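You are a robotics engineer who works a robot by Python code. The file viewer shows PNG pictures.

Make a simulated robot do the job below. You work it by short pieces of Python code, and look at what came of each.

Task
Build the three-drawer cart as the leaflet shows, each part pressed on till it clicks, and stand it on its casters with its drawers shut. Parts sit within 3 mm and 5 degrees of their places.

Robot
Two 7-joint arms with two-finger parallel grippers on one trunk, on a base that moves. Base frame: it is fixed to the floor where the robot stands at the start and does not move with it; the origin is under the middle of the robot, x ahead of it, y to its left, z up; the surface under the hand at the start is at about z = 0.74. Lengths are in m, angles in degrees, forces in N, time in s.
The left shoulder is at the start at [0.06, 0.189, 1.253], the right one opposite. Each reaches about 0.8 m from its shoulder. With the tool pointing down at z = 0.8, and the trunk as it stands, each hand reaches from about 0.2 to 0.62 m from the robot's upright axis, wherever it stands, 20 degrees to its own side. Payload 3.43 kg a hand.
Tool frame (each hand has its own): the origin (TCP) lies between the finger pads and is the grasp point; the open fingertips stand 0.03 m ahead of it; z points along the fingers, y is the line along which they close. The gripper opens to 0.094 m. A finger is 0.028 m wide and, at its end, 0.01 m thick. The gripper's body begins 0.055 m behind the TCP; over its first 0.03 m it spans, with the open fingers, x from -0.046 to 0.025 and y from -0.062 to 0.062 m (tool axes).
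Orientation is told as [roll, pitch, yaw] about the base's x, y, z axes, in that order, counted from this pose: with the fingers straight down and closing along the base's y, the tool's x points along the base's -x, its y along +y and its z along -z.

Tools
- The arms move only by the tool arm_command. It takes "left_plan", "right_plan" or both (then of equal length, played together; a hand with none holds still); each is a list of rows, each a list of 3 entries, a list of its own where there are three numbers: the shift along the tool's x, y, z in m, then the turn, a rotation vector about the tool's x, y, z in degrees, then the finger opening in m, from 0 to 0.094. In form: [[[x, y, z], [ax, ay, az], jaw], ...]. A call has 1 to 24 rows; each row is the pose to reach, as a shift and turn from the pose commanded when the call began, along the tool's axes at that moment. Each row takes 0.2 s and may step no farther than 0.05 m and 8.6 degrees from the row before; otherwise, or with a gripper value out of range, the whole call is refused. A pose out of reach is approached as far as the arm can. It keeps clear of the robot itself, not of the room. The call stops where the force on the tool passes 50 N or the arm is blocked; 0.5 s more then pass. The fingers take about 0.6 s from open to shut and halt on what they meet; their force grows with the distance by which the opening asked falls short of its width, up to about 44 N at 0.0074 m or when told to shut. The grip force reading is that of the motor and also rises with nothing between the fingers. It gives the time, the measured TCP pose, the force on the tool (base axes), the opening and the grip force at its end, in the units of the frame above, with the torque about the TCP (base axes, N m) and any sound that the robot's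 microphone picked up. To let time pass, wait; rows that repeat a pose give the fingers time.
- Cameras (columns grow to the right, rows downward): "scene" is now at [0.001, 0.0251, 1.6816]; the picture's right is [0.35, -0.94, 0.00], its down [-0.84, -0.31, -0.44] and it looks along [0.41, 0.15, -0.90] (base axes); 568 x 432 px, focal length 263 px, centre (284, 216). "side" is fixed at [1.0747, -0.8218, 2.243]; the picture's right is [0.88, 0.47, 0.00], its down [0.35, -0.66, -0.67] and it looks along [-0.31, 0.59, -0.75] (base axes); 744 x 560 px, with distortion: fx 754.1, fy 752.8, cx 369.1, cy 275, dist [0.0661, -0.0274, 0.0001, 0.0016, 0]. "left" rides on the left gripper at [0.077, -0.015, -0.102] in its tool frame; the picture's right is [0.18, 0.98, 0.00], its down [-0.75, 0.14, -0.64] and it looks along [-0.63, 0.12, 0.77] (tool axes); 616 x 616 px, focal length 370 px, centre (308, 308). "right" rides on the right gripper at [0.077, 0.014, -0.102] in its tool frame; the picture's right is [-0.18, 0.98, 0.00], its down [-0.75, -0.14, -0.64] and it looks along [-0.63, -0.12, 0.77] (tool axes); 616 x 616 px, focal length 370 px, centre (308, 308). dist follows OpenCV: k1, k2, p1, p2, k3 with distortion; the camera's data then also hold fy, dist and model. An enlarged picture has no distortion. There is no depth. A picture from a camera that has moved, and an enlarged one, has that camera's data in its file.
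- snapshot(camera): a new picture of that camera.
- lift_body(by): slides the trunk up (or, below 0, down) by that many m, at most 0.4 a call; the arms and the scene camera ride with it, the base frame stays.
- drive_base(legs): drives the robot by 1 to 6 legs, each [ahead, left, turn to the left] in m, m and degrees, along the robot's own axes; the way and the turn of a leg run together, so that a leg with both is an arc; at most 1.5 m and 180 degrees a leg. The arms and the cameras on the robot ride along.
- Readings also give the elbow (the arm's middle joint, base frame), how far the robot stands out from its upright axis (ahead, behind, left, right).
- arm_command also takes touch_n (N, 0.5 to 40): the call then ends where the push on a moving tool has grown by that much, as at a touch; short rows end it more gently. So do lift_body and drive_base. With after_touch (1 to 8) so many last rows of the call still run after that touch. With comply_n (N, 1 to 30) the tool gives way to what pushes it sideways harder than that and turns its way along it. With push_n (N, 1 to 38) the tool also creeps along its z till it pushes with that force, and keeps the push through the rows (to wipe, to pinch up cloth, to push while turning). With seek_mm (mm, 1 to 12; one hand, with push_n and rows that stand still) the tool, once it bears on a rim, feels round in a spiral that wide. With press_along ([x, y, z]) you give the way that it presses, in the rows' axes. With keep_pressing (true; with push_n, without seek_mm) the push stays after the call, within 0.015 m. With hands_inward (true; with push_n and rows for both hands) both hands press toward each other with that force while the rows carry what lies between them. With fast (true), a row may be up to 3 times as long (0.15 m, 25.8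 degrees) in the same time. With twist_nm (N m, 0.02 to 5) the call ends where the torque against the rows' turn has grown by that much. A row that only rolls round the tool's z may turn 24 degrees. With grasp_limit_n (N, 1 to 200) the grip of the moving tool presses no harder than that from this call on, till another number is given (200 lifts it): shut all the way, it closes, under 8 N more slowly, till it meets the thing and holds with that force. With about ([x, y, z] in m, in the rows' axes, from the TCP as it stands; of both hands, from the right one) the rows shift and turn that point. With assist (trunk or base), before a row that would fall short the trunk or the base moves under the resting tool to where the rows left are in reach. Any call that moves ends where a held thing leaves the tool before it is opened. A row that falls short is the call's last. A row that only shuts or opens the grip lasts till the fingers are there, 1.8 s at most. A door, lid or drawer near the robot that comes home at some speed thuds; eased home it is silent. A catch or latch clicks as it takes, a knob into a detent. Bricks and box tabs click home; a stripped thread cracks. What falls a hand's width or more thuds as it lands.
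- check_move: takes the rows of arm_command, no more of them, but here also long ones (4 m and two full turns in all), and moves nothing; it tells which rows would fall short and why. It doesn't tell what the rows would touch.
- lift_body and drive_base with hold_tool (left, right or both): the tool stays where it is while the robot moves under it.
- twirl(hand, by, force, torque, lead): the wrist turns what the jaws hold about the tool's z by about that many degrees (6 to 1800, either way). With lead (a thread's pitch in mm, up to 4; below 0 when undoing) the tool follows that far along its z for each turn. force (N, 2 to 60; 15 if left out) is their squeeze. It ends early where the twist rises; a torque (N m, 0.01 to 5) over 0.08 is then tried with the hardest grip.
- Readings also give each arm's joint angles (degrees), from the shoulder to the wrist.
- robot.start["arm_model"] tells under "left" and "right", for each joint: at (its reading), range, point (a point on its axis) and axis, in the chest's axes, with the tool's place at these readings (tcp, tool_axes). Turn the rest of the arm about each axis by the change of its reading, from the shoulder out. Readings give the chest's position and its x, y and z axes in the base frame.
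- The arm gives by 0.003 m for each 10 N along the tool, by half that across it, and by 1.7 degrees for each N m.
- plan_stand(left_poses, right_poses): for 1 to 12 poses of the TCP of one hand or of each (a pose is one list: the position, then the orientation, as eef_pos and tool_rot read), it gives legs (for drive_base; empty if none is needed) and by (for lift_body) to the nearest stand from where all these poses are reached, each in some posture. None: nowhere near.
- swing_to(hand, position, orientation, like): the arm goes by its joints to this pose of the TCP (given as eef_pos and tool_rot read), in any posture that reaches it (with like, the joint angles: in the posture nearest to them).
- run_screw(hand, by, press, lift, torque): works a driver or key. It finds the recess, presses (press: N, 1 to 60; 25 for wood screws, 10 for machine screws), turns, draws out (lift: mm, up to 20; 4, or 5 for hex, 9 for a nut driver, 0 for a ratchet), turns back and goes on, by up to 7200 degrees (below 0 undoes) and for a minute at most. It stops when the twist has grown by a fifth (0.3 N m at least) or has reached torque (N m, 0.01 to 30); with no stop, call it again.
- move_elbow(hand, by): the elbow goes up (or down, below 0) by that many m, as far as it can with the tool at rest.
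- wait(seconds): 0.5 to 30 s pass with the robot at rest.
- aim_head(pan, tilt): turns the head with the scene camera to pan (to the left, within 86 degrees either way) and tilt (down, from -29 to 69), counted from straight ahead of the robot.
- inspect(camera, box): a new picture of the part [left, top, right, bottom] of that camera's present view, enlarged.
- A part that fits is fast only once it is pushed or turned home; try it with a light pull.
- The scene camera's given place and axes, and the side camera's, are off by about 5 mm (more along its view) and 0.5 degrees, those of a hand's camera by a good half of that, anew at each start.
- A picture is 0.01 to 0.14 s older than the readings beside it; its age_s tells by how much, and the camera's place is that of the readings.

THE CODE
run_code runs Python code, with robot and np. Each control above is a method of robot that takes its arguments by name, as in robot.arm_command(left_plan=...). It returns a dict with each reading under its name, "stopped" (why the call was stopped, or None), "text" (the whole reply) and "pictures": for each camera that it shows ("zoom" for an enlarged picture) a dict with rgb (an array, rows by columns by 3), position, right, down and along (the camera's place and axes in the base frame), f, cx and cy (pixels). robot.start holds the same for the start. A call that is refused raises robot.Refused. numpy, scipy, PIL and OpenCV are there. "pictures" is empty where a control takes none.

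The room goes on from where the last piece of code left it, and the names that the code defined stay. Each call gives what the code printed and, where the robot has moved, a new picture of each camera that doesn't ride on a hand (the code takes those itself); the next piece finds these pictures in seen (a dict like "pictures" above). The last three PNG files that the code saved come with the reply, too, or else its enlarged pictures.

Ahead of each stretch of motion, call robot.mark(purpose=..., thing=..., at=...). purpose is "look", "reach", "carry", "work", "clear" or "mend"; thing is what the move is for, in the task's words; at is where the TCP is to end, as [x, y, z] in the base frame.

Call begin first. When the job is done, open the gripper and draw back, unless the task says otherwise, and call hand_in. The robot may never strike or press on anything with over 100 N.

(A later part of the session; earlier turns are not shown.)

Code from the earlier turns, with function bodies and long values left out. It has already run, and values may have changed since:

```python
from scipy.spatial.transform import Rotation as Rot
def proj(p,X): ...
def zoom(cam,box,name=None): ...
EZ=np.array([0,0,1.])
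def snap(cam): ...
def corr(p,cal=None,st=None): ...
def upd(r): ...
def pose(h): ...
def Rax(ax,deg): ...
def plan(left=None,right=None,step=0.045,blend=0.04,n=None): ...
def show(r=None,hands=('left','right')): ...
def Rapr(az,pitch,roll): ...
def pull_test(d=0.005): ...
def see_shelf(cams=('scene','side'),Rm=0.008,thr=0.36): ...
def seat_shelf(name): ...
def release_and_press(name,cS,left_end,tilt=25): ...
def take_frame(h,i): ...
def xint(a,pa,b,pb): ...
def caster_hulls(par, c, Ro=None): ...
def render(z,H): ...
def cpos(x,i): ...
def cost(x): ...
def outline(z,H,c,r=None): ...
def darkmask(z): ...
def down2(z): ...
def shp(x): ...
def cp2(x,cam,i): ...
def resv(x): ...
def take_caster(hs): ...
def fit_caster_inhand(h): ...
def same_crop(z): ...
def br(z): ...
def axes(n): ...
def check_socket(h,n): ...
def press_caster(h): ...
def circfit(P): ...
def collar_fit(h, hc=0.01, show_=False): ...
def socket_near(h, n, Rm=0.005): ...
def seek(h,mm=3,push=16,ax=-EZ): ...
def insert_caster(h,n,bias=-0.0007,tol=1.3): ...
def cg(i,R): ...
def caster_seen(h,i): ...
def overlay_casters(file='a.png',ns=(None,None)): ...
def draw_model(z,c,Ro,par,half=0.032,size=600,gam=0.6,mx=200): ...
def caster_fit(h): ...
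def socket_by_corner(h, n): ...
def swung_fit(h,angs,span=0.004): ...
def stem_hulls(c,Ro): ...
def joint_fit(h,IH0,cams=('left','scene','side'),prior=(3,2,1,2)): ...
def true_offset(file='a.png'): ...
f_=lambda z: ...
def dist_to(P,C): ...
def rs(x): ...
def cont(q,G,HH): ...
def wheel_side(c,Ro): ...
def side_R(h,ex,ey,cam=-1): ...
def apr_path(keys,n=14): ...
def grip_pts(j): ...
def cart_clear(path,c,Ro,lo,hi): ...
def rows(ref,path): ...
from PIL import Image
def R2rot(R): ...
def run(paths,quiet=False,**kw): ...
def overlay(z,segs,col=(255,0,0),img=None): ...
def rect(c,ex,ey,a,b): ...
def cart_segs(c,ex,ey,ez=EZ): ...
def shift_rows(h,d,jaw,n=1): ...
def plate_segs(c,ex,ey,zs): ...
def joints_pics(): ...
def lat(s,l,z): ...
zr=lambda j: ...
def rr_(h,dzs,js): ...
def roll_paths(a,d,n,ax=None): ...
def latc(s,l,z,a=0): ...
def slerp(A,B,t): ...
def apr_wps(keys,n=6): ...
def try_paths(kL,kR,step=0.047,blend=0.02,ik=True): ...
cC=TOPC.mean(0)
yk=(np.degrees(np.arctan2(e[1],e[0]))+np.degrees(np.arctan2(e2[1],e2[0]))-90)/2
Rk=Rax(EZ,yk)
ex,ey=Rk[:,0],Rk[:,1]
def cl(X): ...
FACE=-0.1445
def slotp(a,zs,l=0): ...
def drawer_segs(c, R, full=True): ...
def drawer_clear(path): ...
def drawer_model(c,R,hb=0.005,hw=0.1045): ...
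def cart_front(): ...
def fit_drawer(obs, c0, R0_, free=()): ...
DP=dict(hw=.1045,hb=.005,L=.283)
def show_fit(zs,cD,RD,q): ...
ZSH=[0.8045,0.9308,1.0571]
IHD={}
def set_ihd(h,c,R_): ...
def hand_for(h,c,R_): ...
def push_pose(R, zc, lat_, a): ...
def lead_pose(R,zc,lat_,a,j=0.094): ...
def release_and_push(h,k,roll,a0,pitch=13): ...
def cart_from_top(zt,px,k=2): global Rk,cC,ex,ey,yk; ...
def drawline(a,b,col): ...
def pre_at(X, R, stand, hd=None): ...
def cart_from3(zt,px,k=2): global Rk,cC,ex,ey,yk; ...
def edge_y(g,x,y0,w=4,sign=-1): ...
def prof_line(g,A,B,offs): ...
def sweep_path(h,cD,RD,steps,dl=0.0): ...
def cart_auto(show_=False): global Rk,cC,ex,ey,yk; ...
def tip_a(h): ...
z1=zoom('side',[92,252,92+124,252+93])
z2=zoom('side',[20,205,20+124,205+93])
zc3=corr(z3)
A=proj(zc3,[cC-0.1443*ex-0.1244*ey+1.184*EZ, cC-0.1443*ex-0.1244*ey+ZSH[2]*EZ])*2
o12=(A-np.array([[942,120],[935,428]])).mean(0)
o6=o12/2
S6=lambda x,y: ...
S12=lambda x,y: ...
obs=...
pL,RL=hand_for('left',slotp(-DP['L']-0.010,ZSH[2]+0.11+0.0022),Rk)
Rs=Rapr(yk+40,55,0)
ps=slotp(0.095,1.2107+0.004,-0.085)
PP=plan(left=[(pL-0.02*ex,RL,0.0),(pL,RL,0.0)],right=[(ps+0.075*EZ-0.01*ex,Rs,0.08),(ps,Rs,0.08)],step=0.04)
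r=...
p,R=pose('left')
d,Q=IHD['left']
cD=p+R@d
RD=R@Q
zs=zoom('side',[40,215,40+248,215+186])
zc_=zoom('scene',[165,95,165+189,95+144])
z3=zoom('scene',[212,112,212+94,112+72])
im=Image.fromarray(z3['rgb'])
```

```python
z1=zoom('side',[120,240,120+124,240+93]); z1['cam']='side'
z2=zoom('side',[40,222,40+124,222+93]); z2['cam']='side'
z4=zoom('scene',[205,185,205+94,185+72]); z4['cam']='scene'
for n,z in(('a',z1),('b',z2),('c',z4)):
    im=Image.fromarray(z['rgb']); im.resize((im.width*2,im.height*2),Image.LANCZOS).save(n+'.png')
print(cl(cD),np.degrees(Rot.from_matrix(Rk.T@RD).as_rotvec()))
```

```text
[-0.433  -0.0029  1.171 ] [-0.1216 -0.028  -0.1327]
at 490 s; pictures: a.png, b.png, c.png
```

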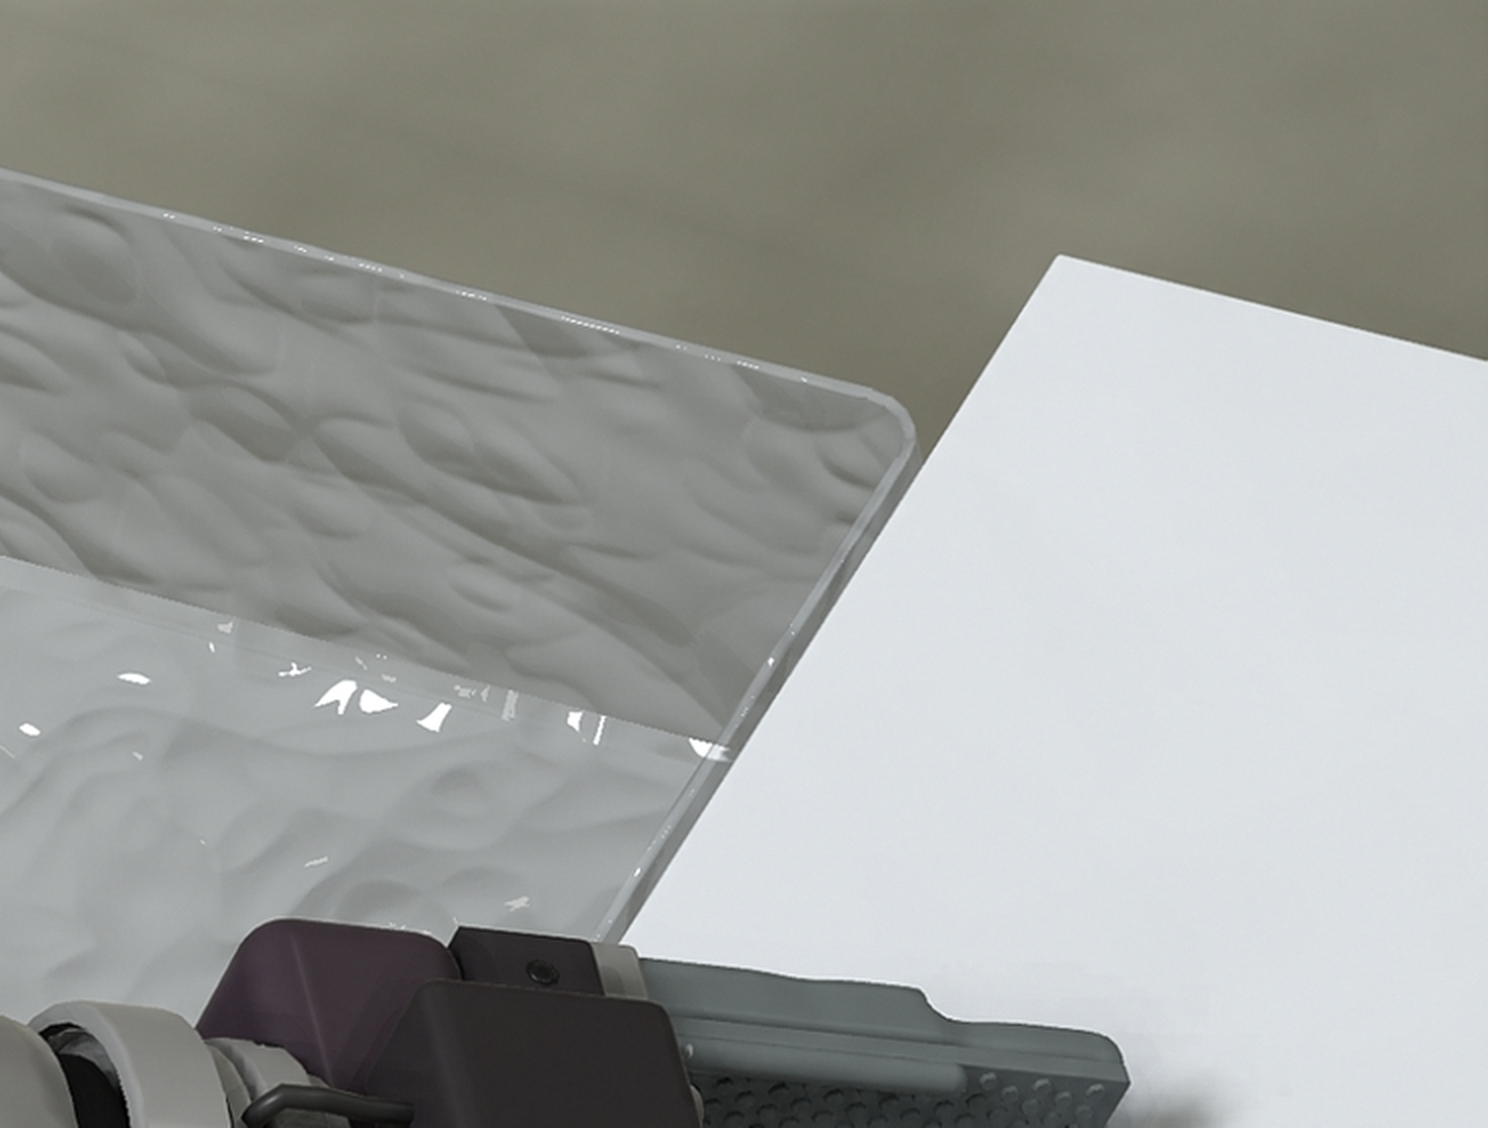

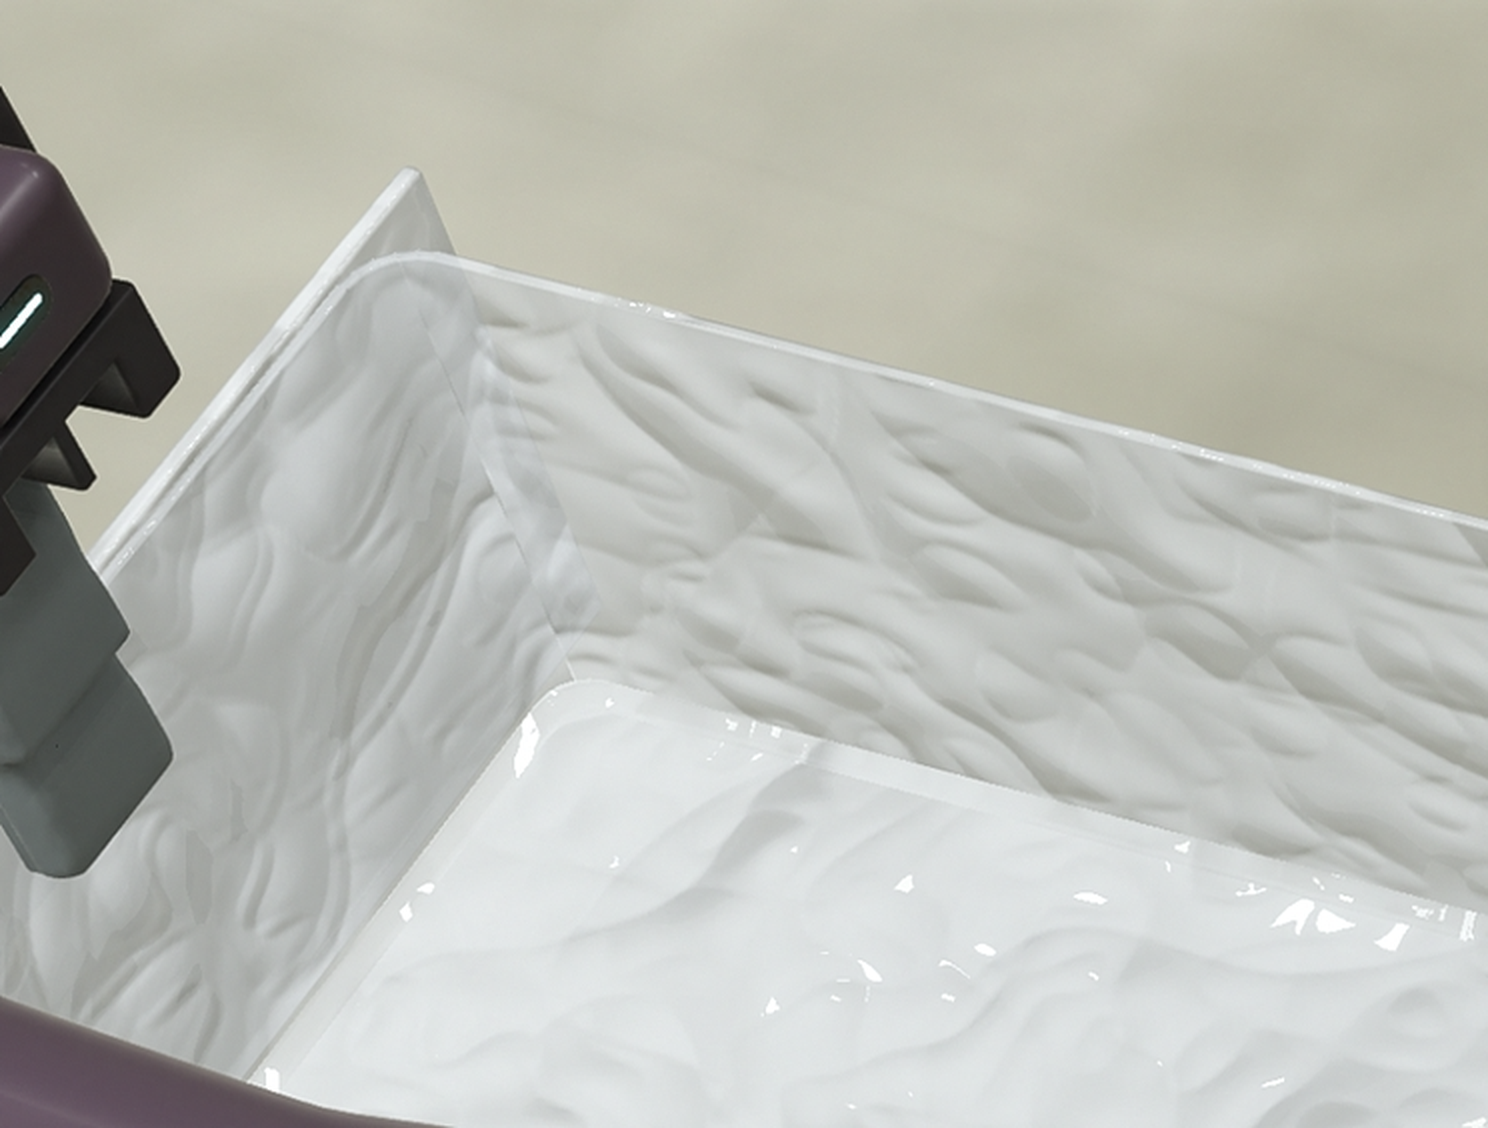

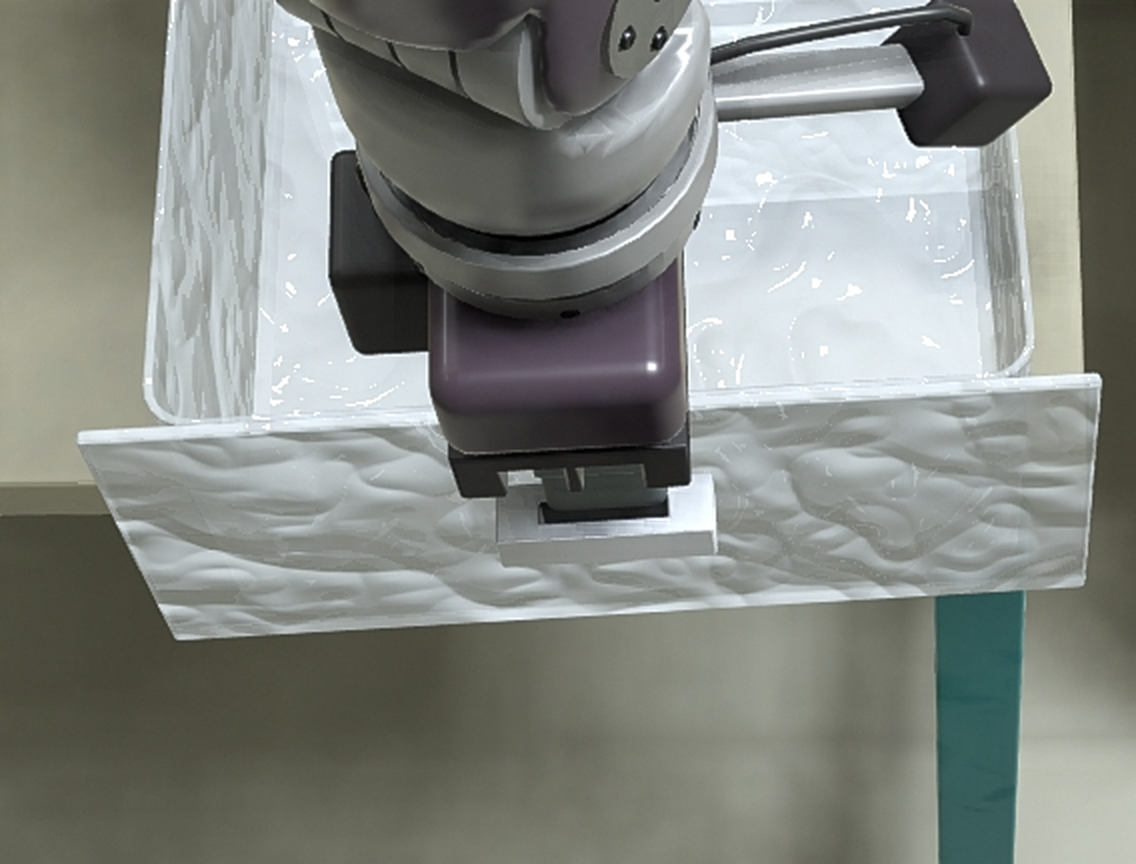

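```python
zc3=corr(z3)
A=proj(zc3,[cC-0.1443*ex-0.1244*ey+1.184*EZ, cC-0.1443*ex-0.1244*ey+ZSH[2]*EZ])*2
M=np.array([[937,312],[931,619]]); print(A-M)
o12=(A-M).mean(0)
obs=[(z2,2,'TL',(407,165)),(z2,2,'wL',(520,269)),(z2,2,'wL',(1000,394)),(z2,2,'wL',(1450,510)),(z1,2,'wL',(820,374)),(z1,2,'wL',(300,243)),
(z1,2,'rear',(906,466)),(z1,2,'rear',(760,692)),(z1,2,'rear',(612,925)),
(z3,2,'rear',S12(440,409)),(z3,2,'rear',S12(820,392)),(z3,2,'wR',S12(883,450)),(z3,2,'wR',S12(900,640)),
(z4,2,'TR',S12(1102,381)),(z4,2,'TL',S12(78,441)),(z4,2,'BL',S12(176,640)),(z4,2,'BR',S12(1085,586)),(z4,2,'wL',S12(145,360)),(z4,2,'wL',S12(167,20)),(z4,2,'wR',S12(1034,320)),(z4,2,'wR',S12(1020,150))]
cD,RD,q=fit_drawer(obs,cD,RD)
print('target top',ZSH[2]+0.11+0.0012)
```

```text
[[ 2.3912 -7.8542]
 [ 1.3624 -5.2454]]
res [-0.3  0.  -0.   0.3  0.5 -0.   0.4 -0.3 -0.4 -0.2  0.1 -0.5 -0.3 -0.3 -0.8  0.2  0.1 -0.1  1.5  0.4 -0.5  0.5  0.2 -0.4 -0.3 -0. ]
front [-0.4323 -0.0018  1.1698] roll,pitch(+=rear down),yaw [-0.08 -0.09 -0.17] {'hw': 0.1047, 'hb': 0.002, 'L': 0.2764}
rear bottom [-0.1558 -0.0028  1.0603]
target top 1.1683000000000001
at 490 s; pictures: none, as the robot has not moved
```

```python
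set_ihd('left',cD,RD)
c0=cD+0.0018*ey
steps=[(4,0,0),(8,0,0),(10.5,0,-0.2),(11.5,0,-0.6),(12.3,-.2,-1.2),(13.1,-.4,-1.8),(14,-.6,-2.3),(15.5,-.8,-2.6),(18,-1,-2.6),(22,-1,-2.6),(28,-1,-2.6),(36,-1,-2.6)]
path=sweep_path('left',c0,Rk,steps)
robot.mark(purpose='carry',thing='drawer',at=[float(x) for x in path[-1][0]])
r=run({'left':path},touch_n=4)
show(r,['right'])
p,R=pose('left'); d,Q=IHD['left']; cD=p+R@d; RD=R@Q; print(cl(cD),cl(cD+RD@np.array([DP['L'],0,-.11])))
cart_auto()
z3=zoom('scene',[212,112,212+94,112+72]); z3['cam']='scene'
im=Image.fromarray(z3['rgb']); im.resize((im.width*2,im.height*2),Image.LANCZOS).save('c.png')
```

```text
L uv [ 0.0806 -0.2812  1.1681] rot [ -3.5  -0.9 100.5] F [-1.5, 1.5, -2.9] T [-0.05, 0.48, 0.03] w 0.0083 g 44.0 q [-17.  20.  31. 105.  -6.  22. 117.]
  t 493.6 stopped: None | left joints allow a turn about the tool's z of: [290.0, -50.0] | stops so far: 1, the hardest at 54 N
R uv [ 0.4361 -0.3492  1.21  ] rot [  0.  -56.3  49.9] F [0.5, 0.3, 11.7] T [0.25, -0.05, -0.02] w 0.0804 g 0.1 q [-10.  78.  10.  22.  58.  33. -74.]
  t 493.6 stopped: None | left joints allow a turn about the tool's z of: [290.0, -50.0] | stops so far: 1, the hardest at 54 N
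[-0.3963  0.0017  1.1664] [-0.1213  0.0042  1.053 ]
cart [ 0.457  -0.2596] 10.2 moved [-22.    0.3] res [ 0.1 -0.  -0.1  0.   0. ]
at 494 s; pictures: scene, side, c.png
```

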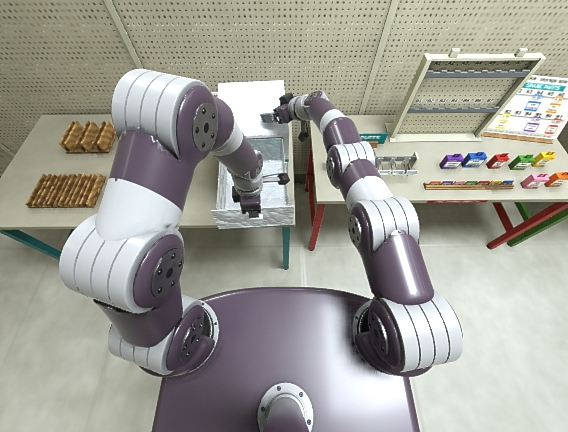

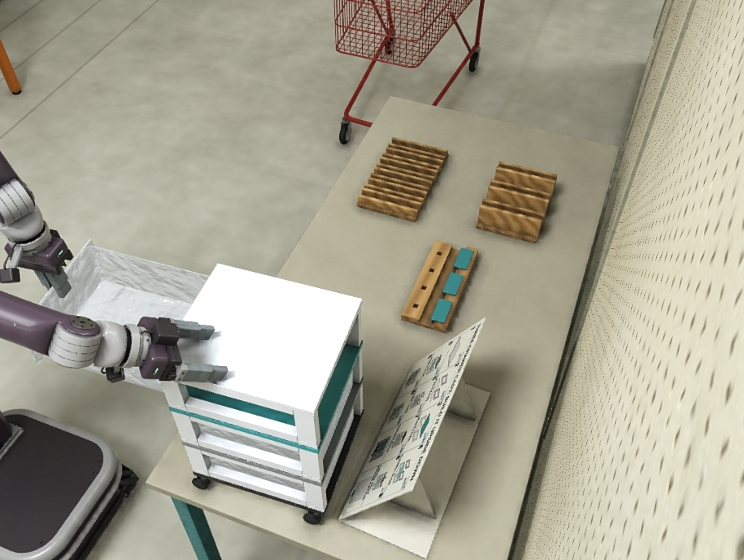

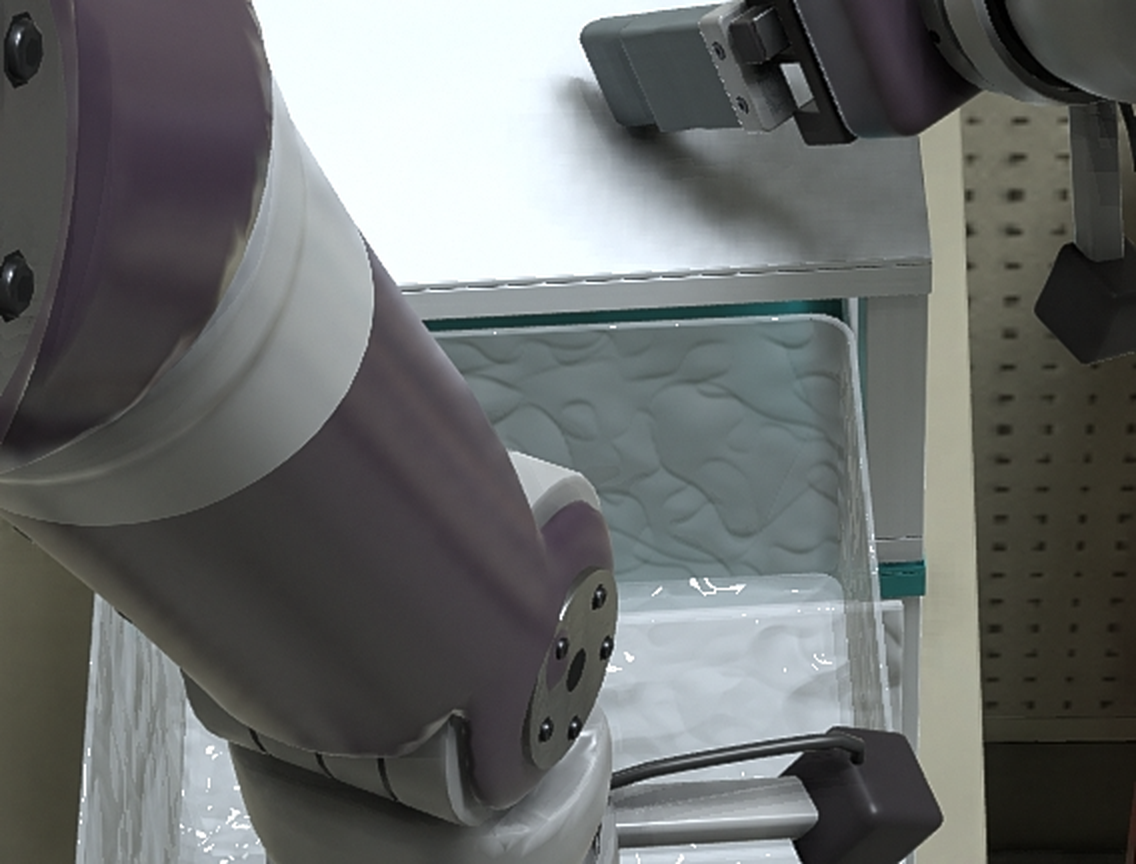

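```python
cC=cC+0.044*ex
cart_auto(); cart_auto()
p,R=pose('left'); d,Q=IHD['left']; cD=p+R@d; RD=R@Q; print(cl(cD),cl(cD+RD@np.array([DP['L'],0,-.11])))
z1=zoom('side',[130,240,130+124,240+93]); z1['cam']='side'
z2=zoom('side',[55,225,55+124,225+93]); z2['cam']='side'
z4=zoom('scene',[205,175,205+94,175+72]); z4['cam']='scene'
for n,z in(('a',z1),('b',z2),('c',z4)):
    im=Image.fromarray(z['rgb']); im.resize((im.width*2,im.height*2),Image.LANCZOS).save(n+'.png')
```

```text
cart [ 0.4991 -0.257 ] 10.23 moved [-1.9 -0. ] res [ 0.   0.  -0.  -0.  -0.  -0.   0.1  0.2  0.2 -0.2 -0.2 -0. ]
cart [ 0.4991 -0.257 ] 10.23 moved [-0. -0.] res [ 0.   0.   0.   0.  -0.2  0.   0.   0.2  0.2 -0.1 -0.1 -0.1]
[-0.4164  0.0033  1.1664] [-0.1414  0.0044  1.053 ]
at 494 s; pictures: a.png, b.png, c.png
```

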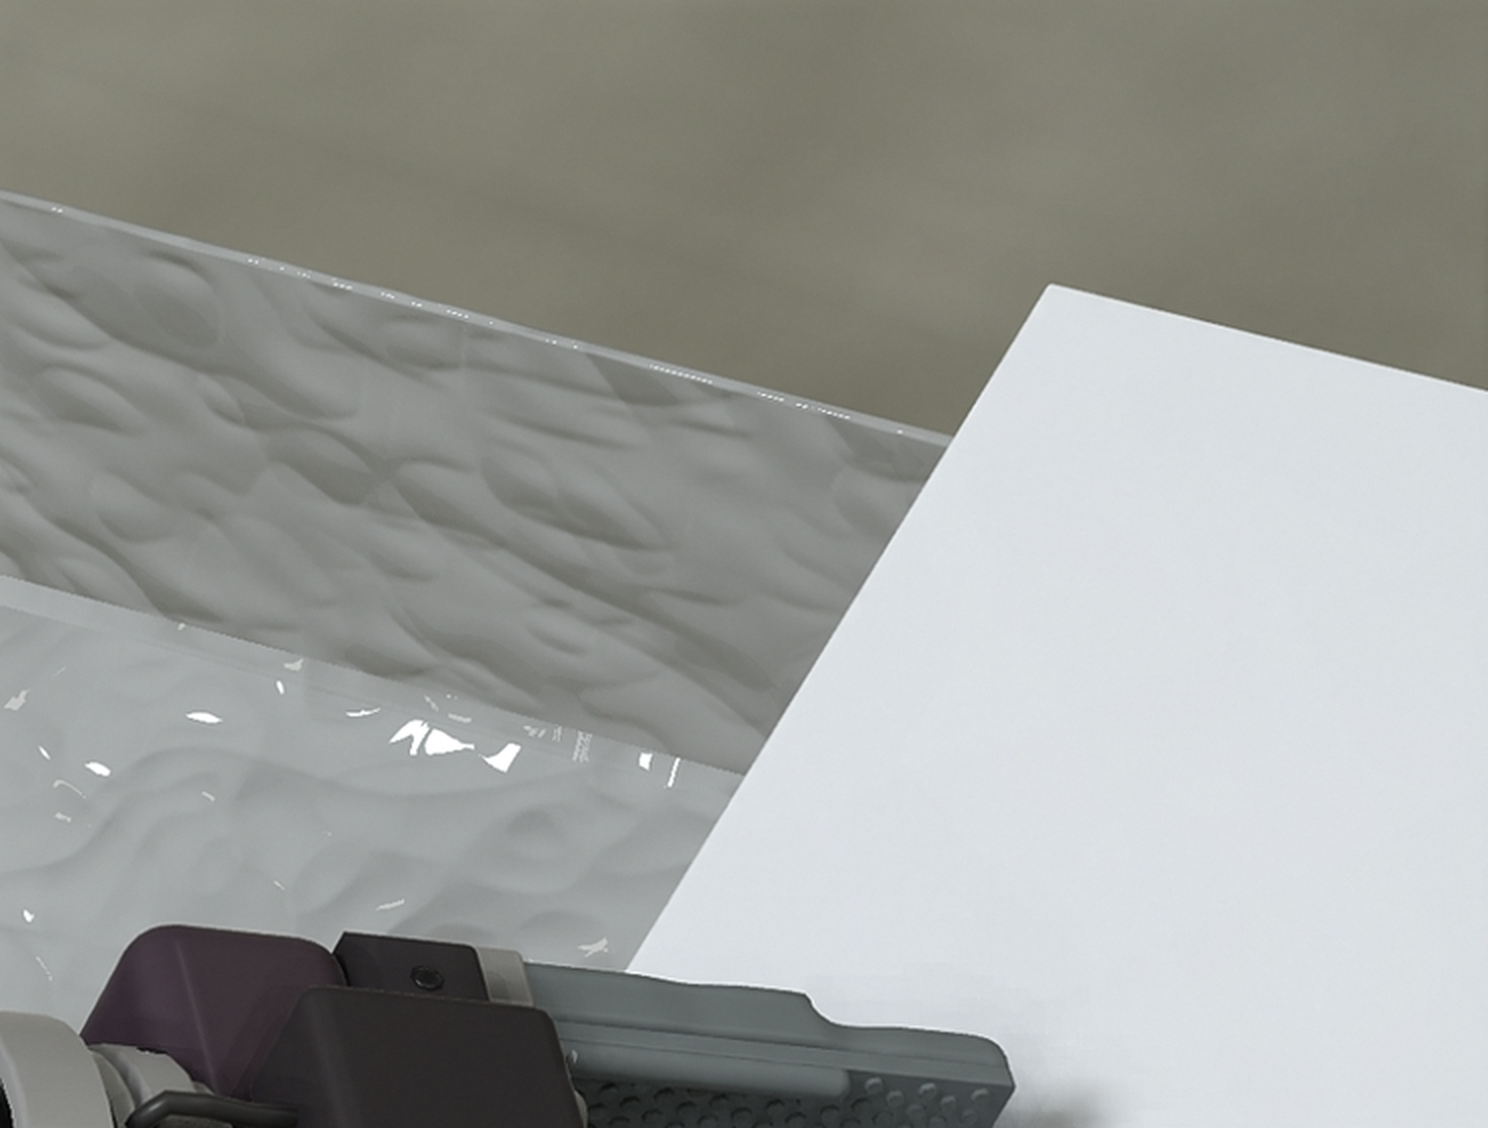

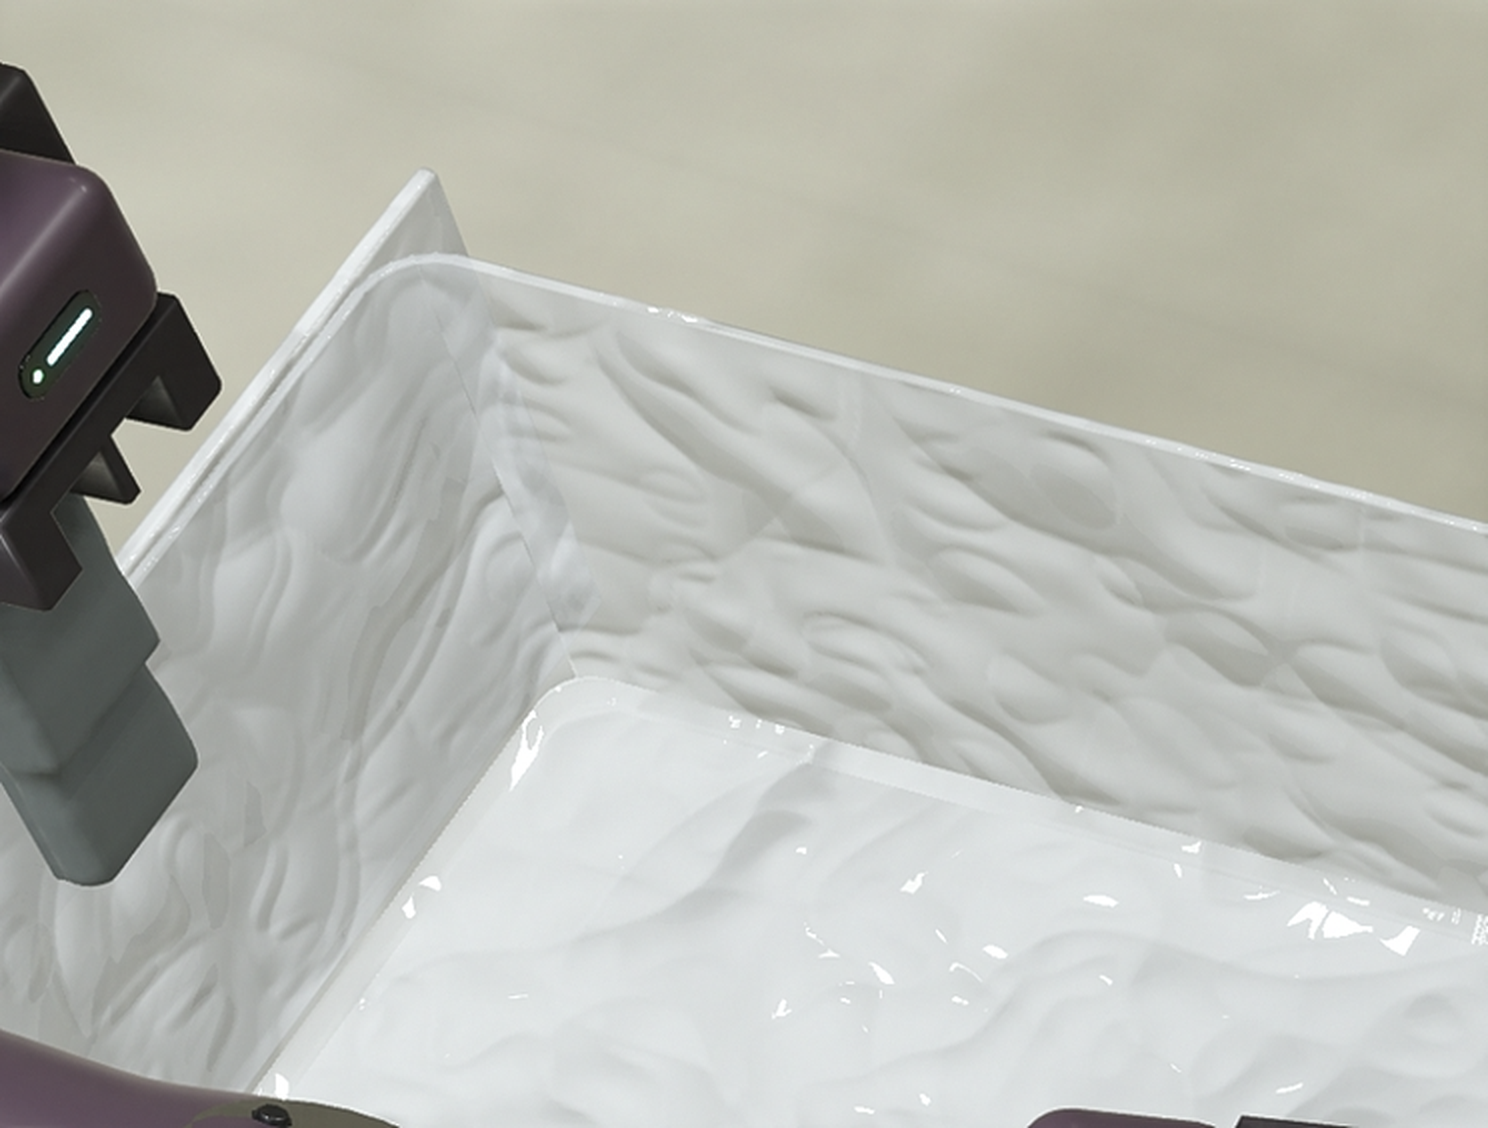

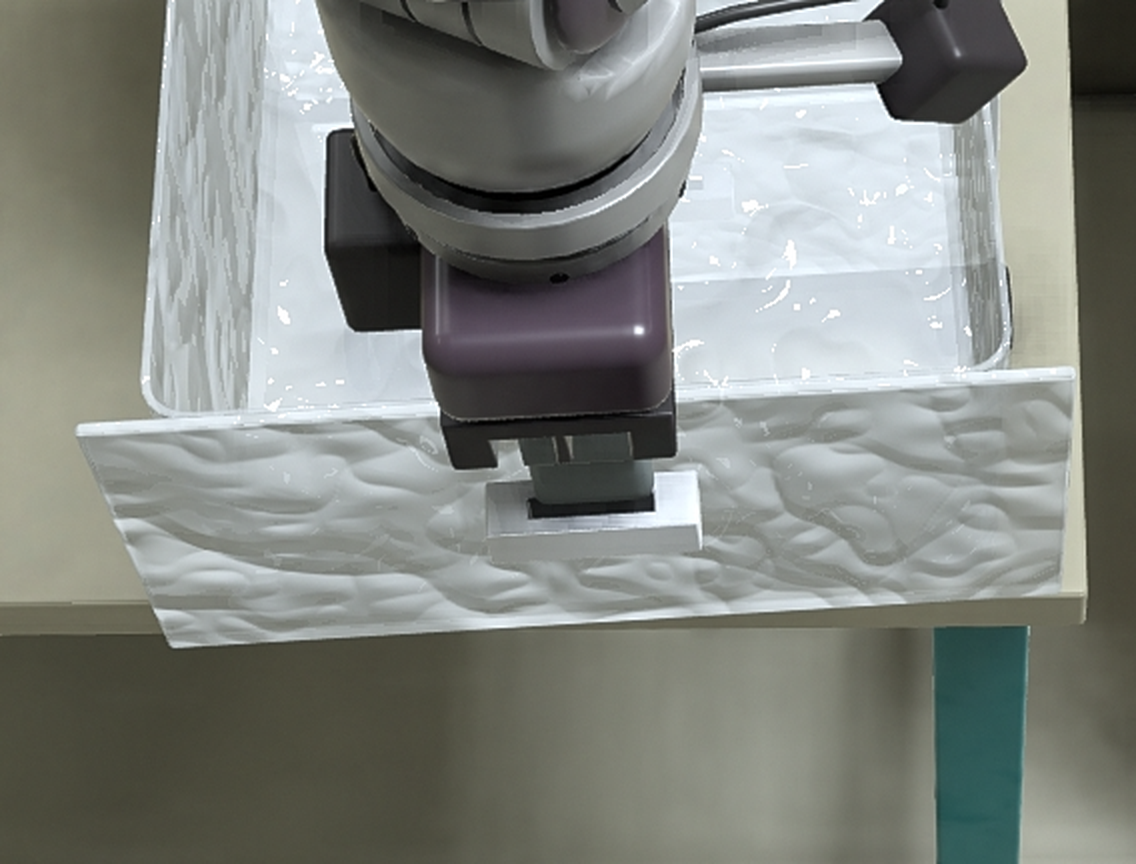

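```python
zc3=corr(z3)
A=proj(zc3,[cC-0.1443*ex-0.1244*ey+1.184*EZ, cC-0.1443*ex-0.1244*ey+ZSH[2]*EZ])*2
M=np.array([[931,257],[925,567]]); print(A-M)
o12=(A-M).mean(0)
obs=[(z2,2,'TL',(423,167)),(z2,2,'wL',(540,273)),(z2,2,'wL',(1000,396)),(z2,2,'wL',(1450,514)),(z1,2,'wL',(900,423)),(z1,2,'wL',(300,267)),
(z3,2,'rear',S12(470,330)),(z3,2,'rear',S12(800,314)),(z3,2,'wR',S12(860,380)),(z3,2,'wR',S12(885,660)),
(z4,2,'TR',S12(1074,375)),(z4,2,'TL',S12(76,433)),(z4,2,'BL',S12(171,648)),(z4,2,'BR',S12(1060,592)),(z4,2,'wL',S12(143,360)),(z4,2,'wL',S12(164,20)),(z4,2,'wR',S12(1012,320)),(z4,2,'wR',S12(997,160))]
cD,RD,q=fit_drawer(obs,cD,RD)
print('rear top',cl(cD+RD@np.array([DP['L'],0,-.002])), 'slot z',ZSH[2],ZSH[2]+.1123)
print(r['text'][:1500])
```

```text
[[ 3.3332 -6.5581]
 [ 2.9419 -4.1161]]
res [-0.2  0.2 -0.2  0.2  0.2  0.   0.2 -0.1 -0.   0.  -0.5 -0.2 -0.4  0.3 -0.4  1.   0.3 -0.5  0.9  0.5 -0.3  0.1  0.3]
front [-0.4166  0.0022  1.1684] roll,pitch(+=rear down),yaw [ 0.37  0.9  -0.07] {'hw': 0.1047, 'hb': 0.002, 'L': 0.2764}
rear bottom [-0.1419  0.0026  1.054 ]
rear top [-0.1402  0.0019  1.162 ] slot z 1.0571 1.1694
clock: 493.6
left_eef_pos: [0.1123, -0.2701, 1.1681]
left_tool_rot: [-3.5, -0.9, 100.5]
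left_force: [-1.5, 1.5, -2.9]
left_ft_torque: [-0.05, 0.48, 0.03]
left_width: 0.0083
left_grasp_force: 44.0
left_joint angles: [-17.4, 19.6, 30.9, 104.6, -5.5, 22.1, 116.7]
left_elbow: [-0.0455, -0.2514, 1.6071]
right_eef_pos: [0.4732, -0.2969, 1.21]
right_tool_rot: [0.0, -56.3, 49.9]
right_force: [0.5, 0.3, 11.7]
right_ft_torque: [0.25, -0.05, -0.02]
right_width: 0.0804
right_grasp_force: 0.1
right_joint angles: [-9.6, 78.3, 9.7, 21.7, 58.0, 33.3, -73.9]
right_elbow: [0.1086, -0.4989, 1.3844]
left joints allow a turn about the tool's z of: [290.0, -50.0]
trunk travel left (down, up): [-0.953, 0.037]
robot x, y, heading: [-0.2749, -0.4017, 6.1]
stands out: [0.816, 0.263, 0.271, 0.264]
chest position: [-0.2753, -0.4038, 1.3815]
chest axes: [[0.9943, 0.1067, -0.0006], [-0.1067, 0.9943, 0.0], [0.0006, 0.0, 1.0]]
head pan, tilt: [0.1, 60.0]
stops so far: 1, the hardest at 54 N
at 494 s; pictures: none, as the robot has not moved
```

```python
p,R=pose('left')
st=[(-1,1.2),(-1.2,3),(-1,4),(0.5,4),(2,4),(4,3.8),(6,3.6),(8,3.4)]
path=[(p+a/1000*ex+z/1000*EZ-0.001*ey*min(1,(i+1)/3),R,0.0) for i,(a,z) in enumerate(st)]
robot.mark(purpose='mend',thing='drawer',at=[float(x) for x in path[-1][0]])
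r=run({'left':path},touch_n=2)
show(r,['right'])
cart_auto()
p,R=pose('left'); d,Q=IHD['left']; cD=p+R@d; RD=R@Q; print(cl(cD),cl(cD+RD@np.array([DP['L'],0,-.11])))
z3=zoom('scene',[212,112,212+94,112+72]); z3['cam']='scene'
im=Image.fromarray(z3['rgb']); im.resize((im.width*2,im.height*2),Image.LANCZOS).save('c.png')
```

```text
L uv [ 0.0893 -0.2834  1.1729] rot [ -3.9  -0.8 100.3] F [0.0, 0.4, -2.7] T [-0.06, 0.27, -0.01] w 0.0083 g 44.3 q [-17.  20.  30. 103.  -6.  23. 116.]
  t 495.7 stopped: None | left joints allow a turn about the tool's z of: [290.0, -50.0] | stops so far: 1, the hardest at 54 N
R uv [ 0.4363 -0.3491  1.21  ] rot [  0.  -56.2  49.9] F [-1.1, -0.2, 13.6] T [0.26, -0.09, -0.01] w 0.0804 g 0.1 q [-10.  78.  10.  22.  58.  33. -74.]
  t 495.7 stopped: None | left joints allow a turn about the tool's z of: [290.0, -50.0] | stops so far: 1, the hardest at 54 N
cart [ 0.4991 -0.257 ] 10.23 moved [0.1 0. ] res [-0.  -0.   0.   0.   0.  -0.1  0.1  0.1  0.2 -0.1 -0.1 -0.1]
[-0.4079  0.0005  1.1712] [-0.1321  0.0004  1.0597]
at 496 s; pictures: scene, side, c.png
```

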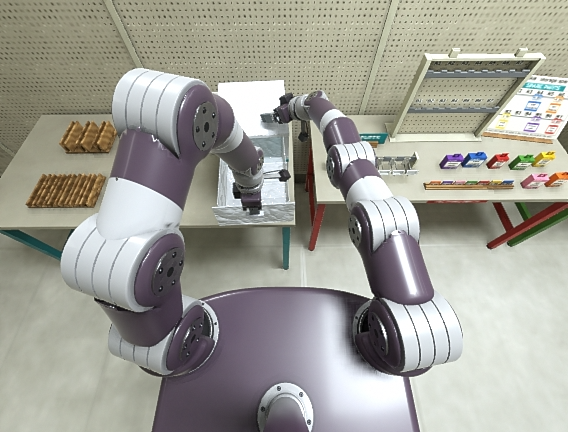

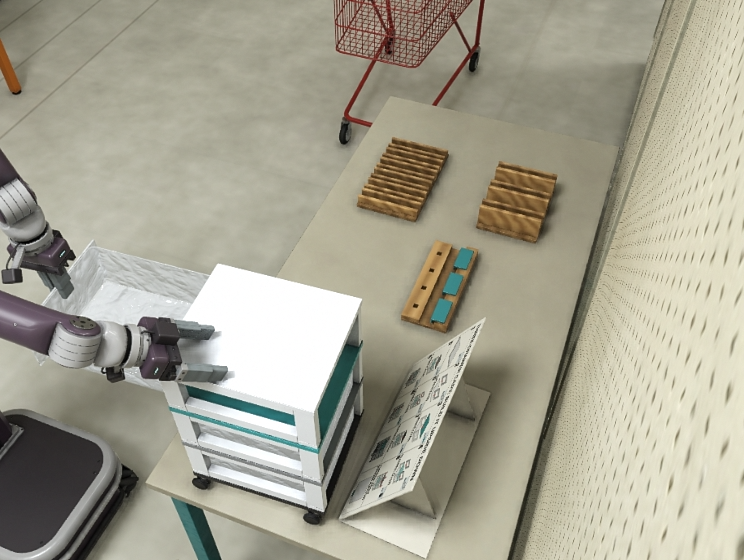

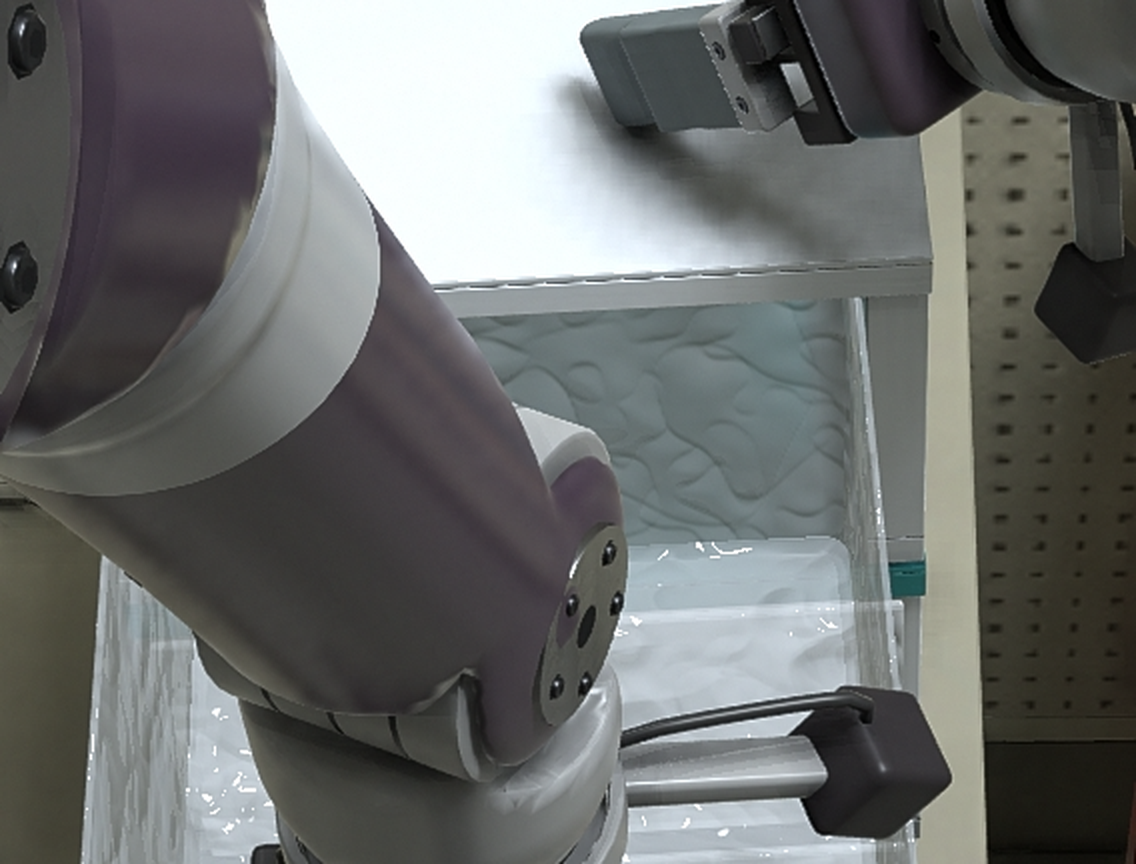

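```python
p,R=pose('left'); D=(FACE-0.09)-cl(cD)[0]; print(D)
fr=[0.03,0.09,0.18,0.30,0.44,0.58,0.72,0.84,0.93,0.98,1.0]
path=[(p+f*D*ex-0.003*min(1,f*2)*EZ,Rax(ey,-0.3*min(1,f*2))@R,0.0) for f in fr]
print(robot.check_move(left_plan=rows(pose('left'),path))['text'][:300])
robot.mark(purpose='carry',thing='drawer',at=[float(x) for x in path[-1][0]])
r=run({'left':path}); show(r,['right'])
cart_auto()
p,R=pose('left'); d,Q=IHD['left']; cD=p+R@d; RD=R@Q; print(cl(cD),cl(cD+RD@np.array([DP['L'],0,-.11])))
a0=cl(cD)[0]-FACE-0.003
path,pe,Rp=release_and_push('left',2,-90,a0)
print(a0,len(path),robot.check_move(left_plan=rows(pose('left'),path[:24]))['text'][:400])
print(np.round([np.r_[cl(w[0]),w[2]] for w in path],3)); print(np.round(Rk.T@Rp,2))
```

```text
0.1734
every row is in reach
L uv [ 0.264  -0.2725  1.1702] rot [ -4.1  -0.6 100.4] F [-0.7, -0.1, -2.2] T [-0.04, 0.27, -0.02] w 0.0082 g 44.1 q [-10.  51.  14.  64.  -2.  47. 106.]
  t 499.0 stopped: None | left joints allow a turn about the tool's z of: [270.0, -60.0] | stops so far: 1, the hardest at 54 N
R uv [ 0.4379 -0.3483  1.2112] rot [  0.  -56.1  49.7] F [-0.4, -0.5, 12.8] T [0.18, -0.04, -0.02] w 0.0804 g 0.2 q [-10.  78.  10.  22.  58.  33. -74.]
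  t 499.0 stopped: None | left joints allow a turn about the tool's z of: [270.0, -60.0] | stops so far: 1, the hardest at 54 N
cart [ 0.4991 -0.257 ] 10.25 moved [-0. -0.] res [ 0.   0.  -0.  -0.  -0.  -0.   0.   0.2  0.2 -0.1 -0.1 -0.1]
[-0.2328  0.0003  1.1685] [0.0433 0.0002 1.058 ]
-0.09130000000000002 16 every row is in reach
[[-0.236 -0.     1.17   0.035]
 [-0.236 -0.     1.176  0.039]
 [-0.237 -0.     1.195  0.05 ]
 [-0.242 -0.     1.21   0.061]
 [-0.26  -0.     1.212  0.07 ]
 [-0.28  -0.     1.211  0.079]
 [-0.3   -0.     1.211  0.087]
 [-0.315 -0.     1.205  0.094]
 [-0.316 -0.     1.186  0.094]
 [-0.313  0.     1.169  0.094]
 [-0.297 -0.     1.165  0.094]
 [-0.277 -0.     1.165  0.094]
 [-0.257  0.     1.165  0.094]
 [-0.237  0.     1.165  0.094]
 [-0.223  0.     1.165  0.094]
 [-0.219  0.     1.165  0.094]]
[[-0.   -0.97  0.22]
 [-1.    0.    0.  ]
 [-0.   -0.22 -0.97]]
at 499 s; pictures: scene, side, 1340_zoom.png
```

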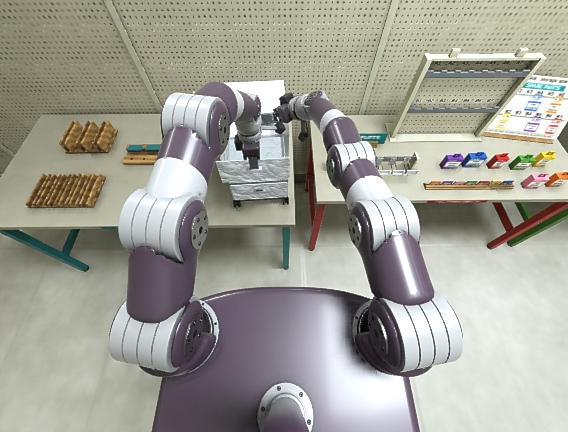

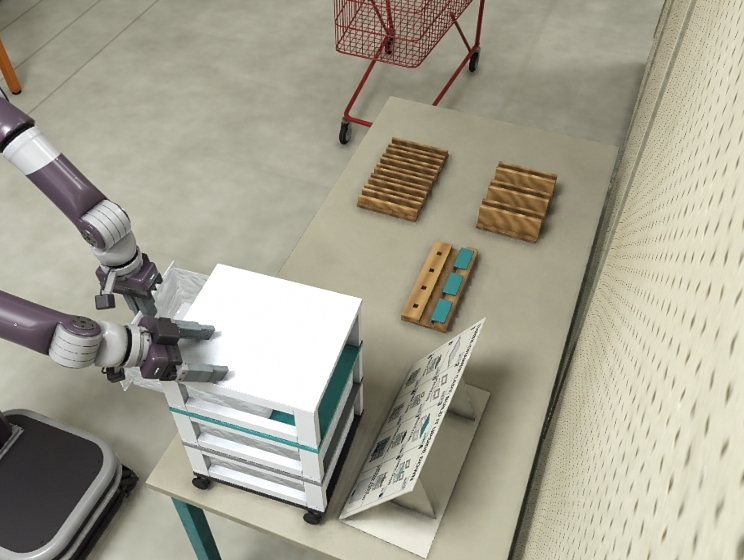

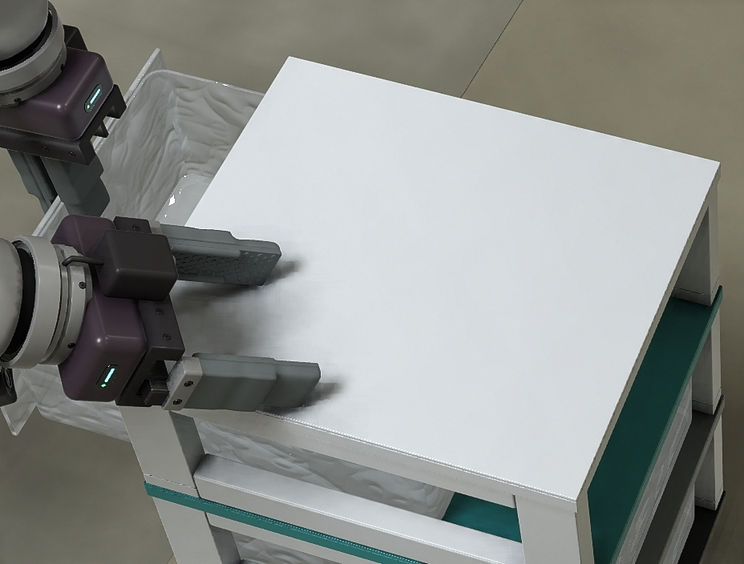

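```python
robot.mark(purpose='work',thing='drawer',at=[float(x) for x in pe+0.0105*ex])
r=run({'left':path})
if not r.get('bad'):
    a=tip_a('left'); print('tip',a)
    r=upd(robot.arm_command(left_plan=shift_rows('left',(-0.0015-a)*ex,0.094,4),touch_n=2.5)); show(r,['left','right']); print('tip',tip_a('left'))
cart_auto()
z=zoom('side',[130,290,130+186,290+140]); z['cam']='side'
im=Image.fromarray(z['rgb']); im.resize((im.width*2,im.height*2),Image.LANCZOS).save('a.png')
z3=zoom('scene',[212,122,212+94,122+72]); z3['cam']='scene'
im=Image.fromarray(z3['rgb']); im.resize((im.width*2,im.height*2),Image.LANCZOS).save('c.png')
pl=snap('left'); Image.fromarray(pl['rgb']).save('b.png')
```

```text
L uv [ 0.2793 -0.2733  1.1663] rot [-12.8  -0.5 100.4] F [-0.1, -0.6, -0.2] T [0.01, 0.0, -0.03] w 0.094 g 0.1 q [-11.  48.  17.  66.  -6.  36. 110.]
  t 502.8 stopped: None | left joints allow a turn about the tool's z of: [280.0, -60.0] | stops so far: 1, the hardest at 54 N
tip -0.013600000000000001
L uv [ 0.2913 -0.2707  1.1658] rot [-12.9  -0.5 100.4] F [0.1, -0.3, 0.5] T [-0.01, -0.02, 0.0] w 0.0941 g 0.1 q [-10.  50.  16.  64.  -6.  38. 109.]
R uv [ 0.4394 -0.3491  1.2106] rot [  0.  -56.3  49.9] F [0.2, 0.2, 3.0] T [0.04, -0.02, 0.0] w 0.0804 g 0.1 q [-10.  78.  10.  22.  59.  33. -74.]
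  t 504.3 stopped: stopped in row 4 (left hand): the force on the tool changed by as much as was asked; the commanded pose now lies on the row's line, as far along as the tool got | left joints allow a turn about the tool's z of: [280.0, -60.0] | stops so far: 1, the hardest at 54 N | stopped in row 4 (left hand): the force on the tool changed by as much as was asked; the commanded pose now lies on the row's line, as far along as the tool got
tip -0.0015000000000000013
cart [ 0.5017 -0.2567] 10.24 moved [2.6 0.2] res [ 0.   0.   0.   0.  -0.2  0.   0.1  0.1  0.2 -0.2 -0.1 -0.1]
at 504 s; pictures: scene, side, a.png, c.png, b.png
```

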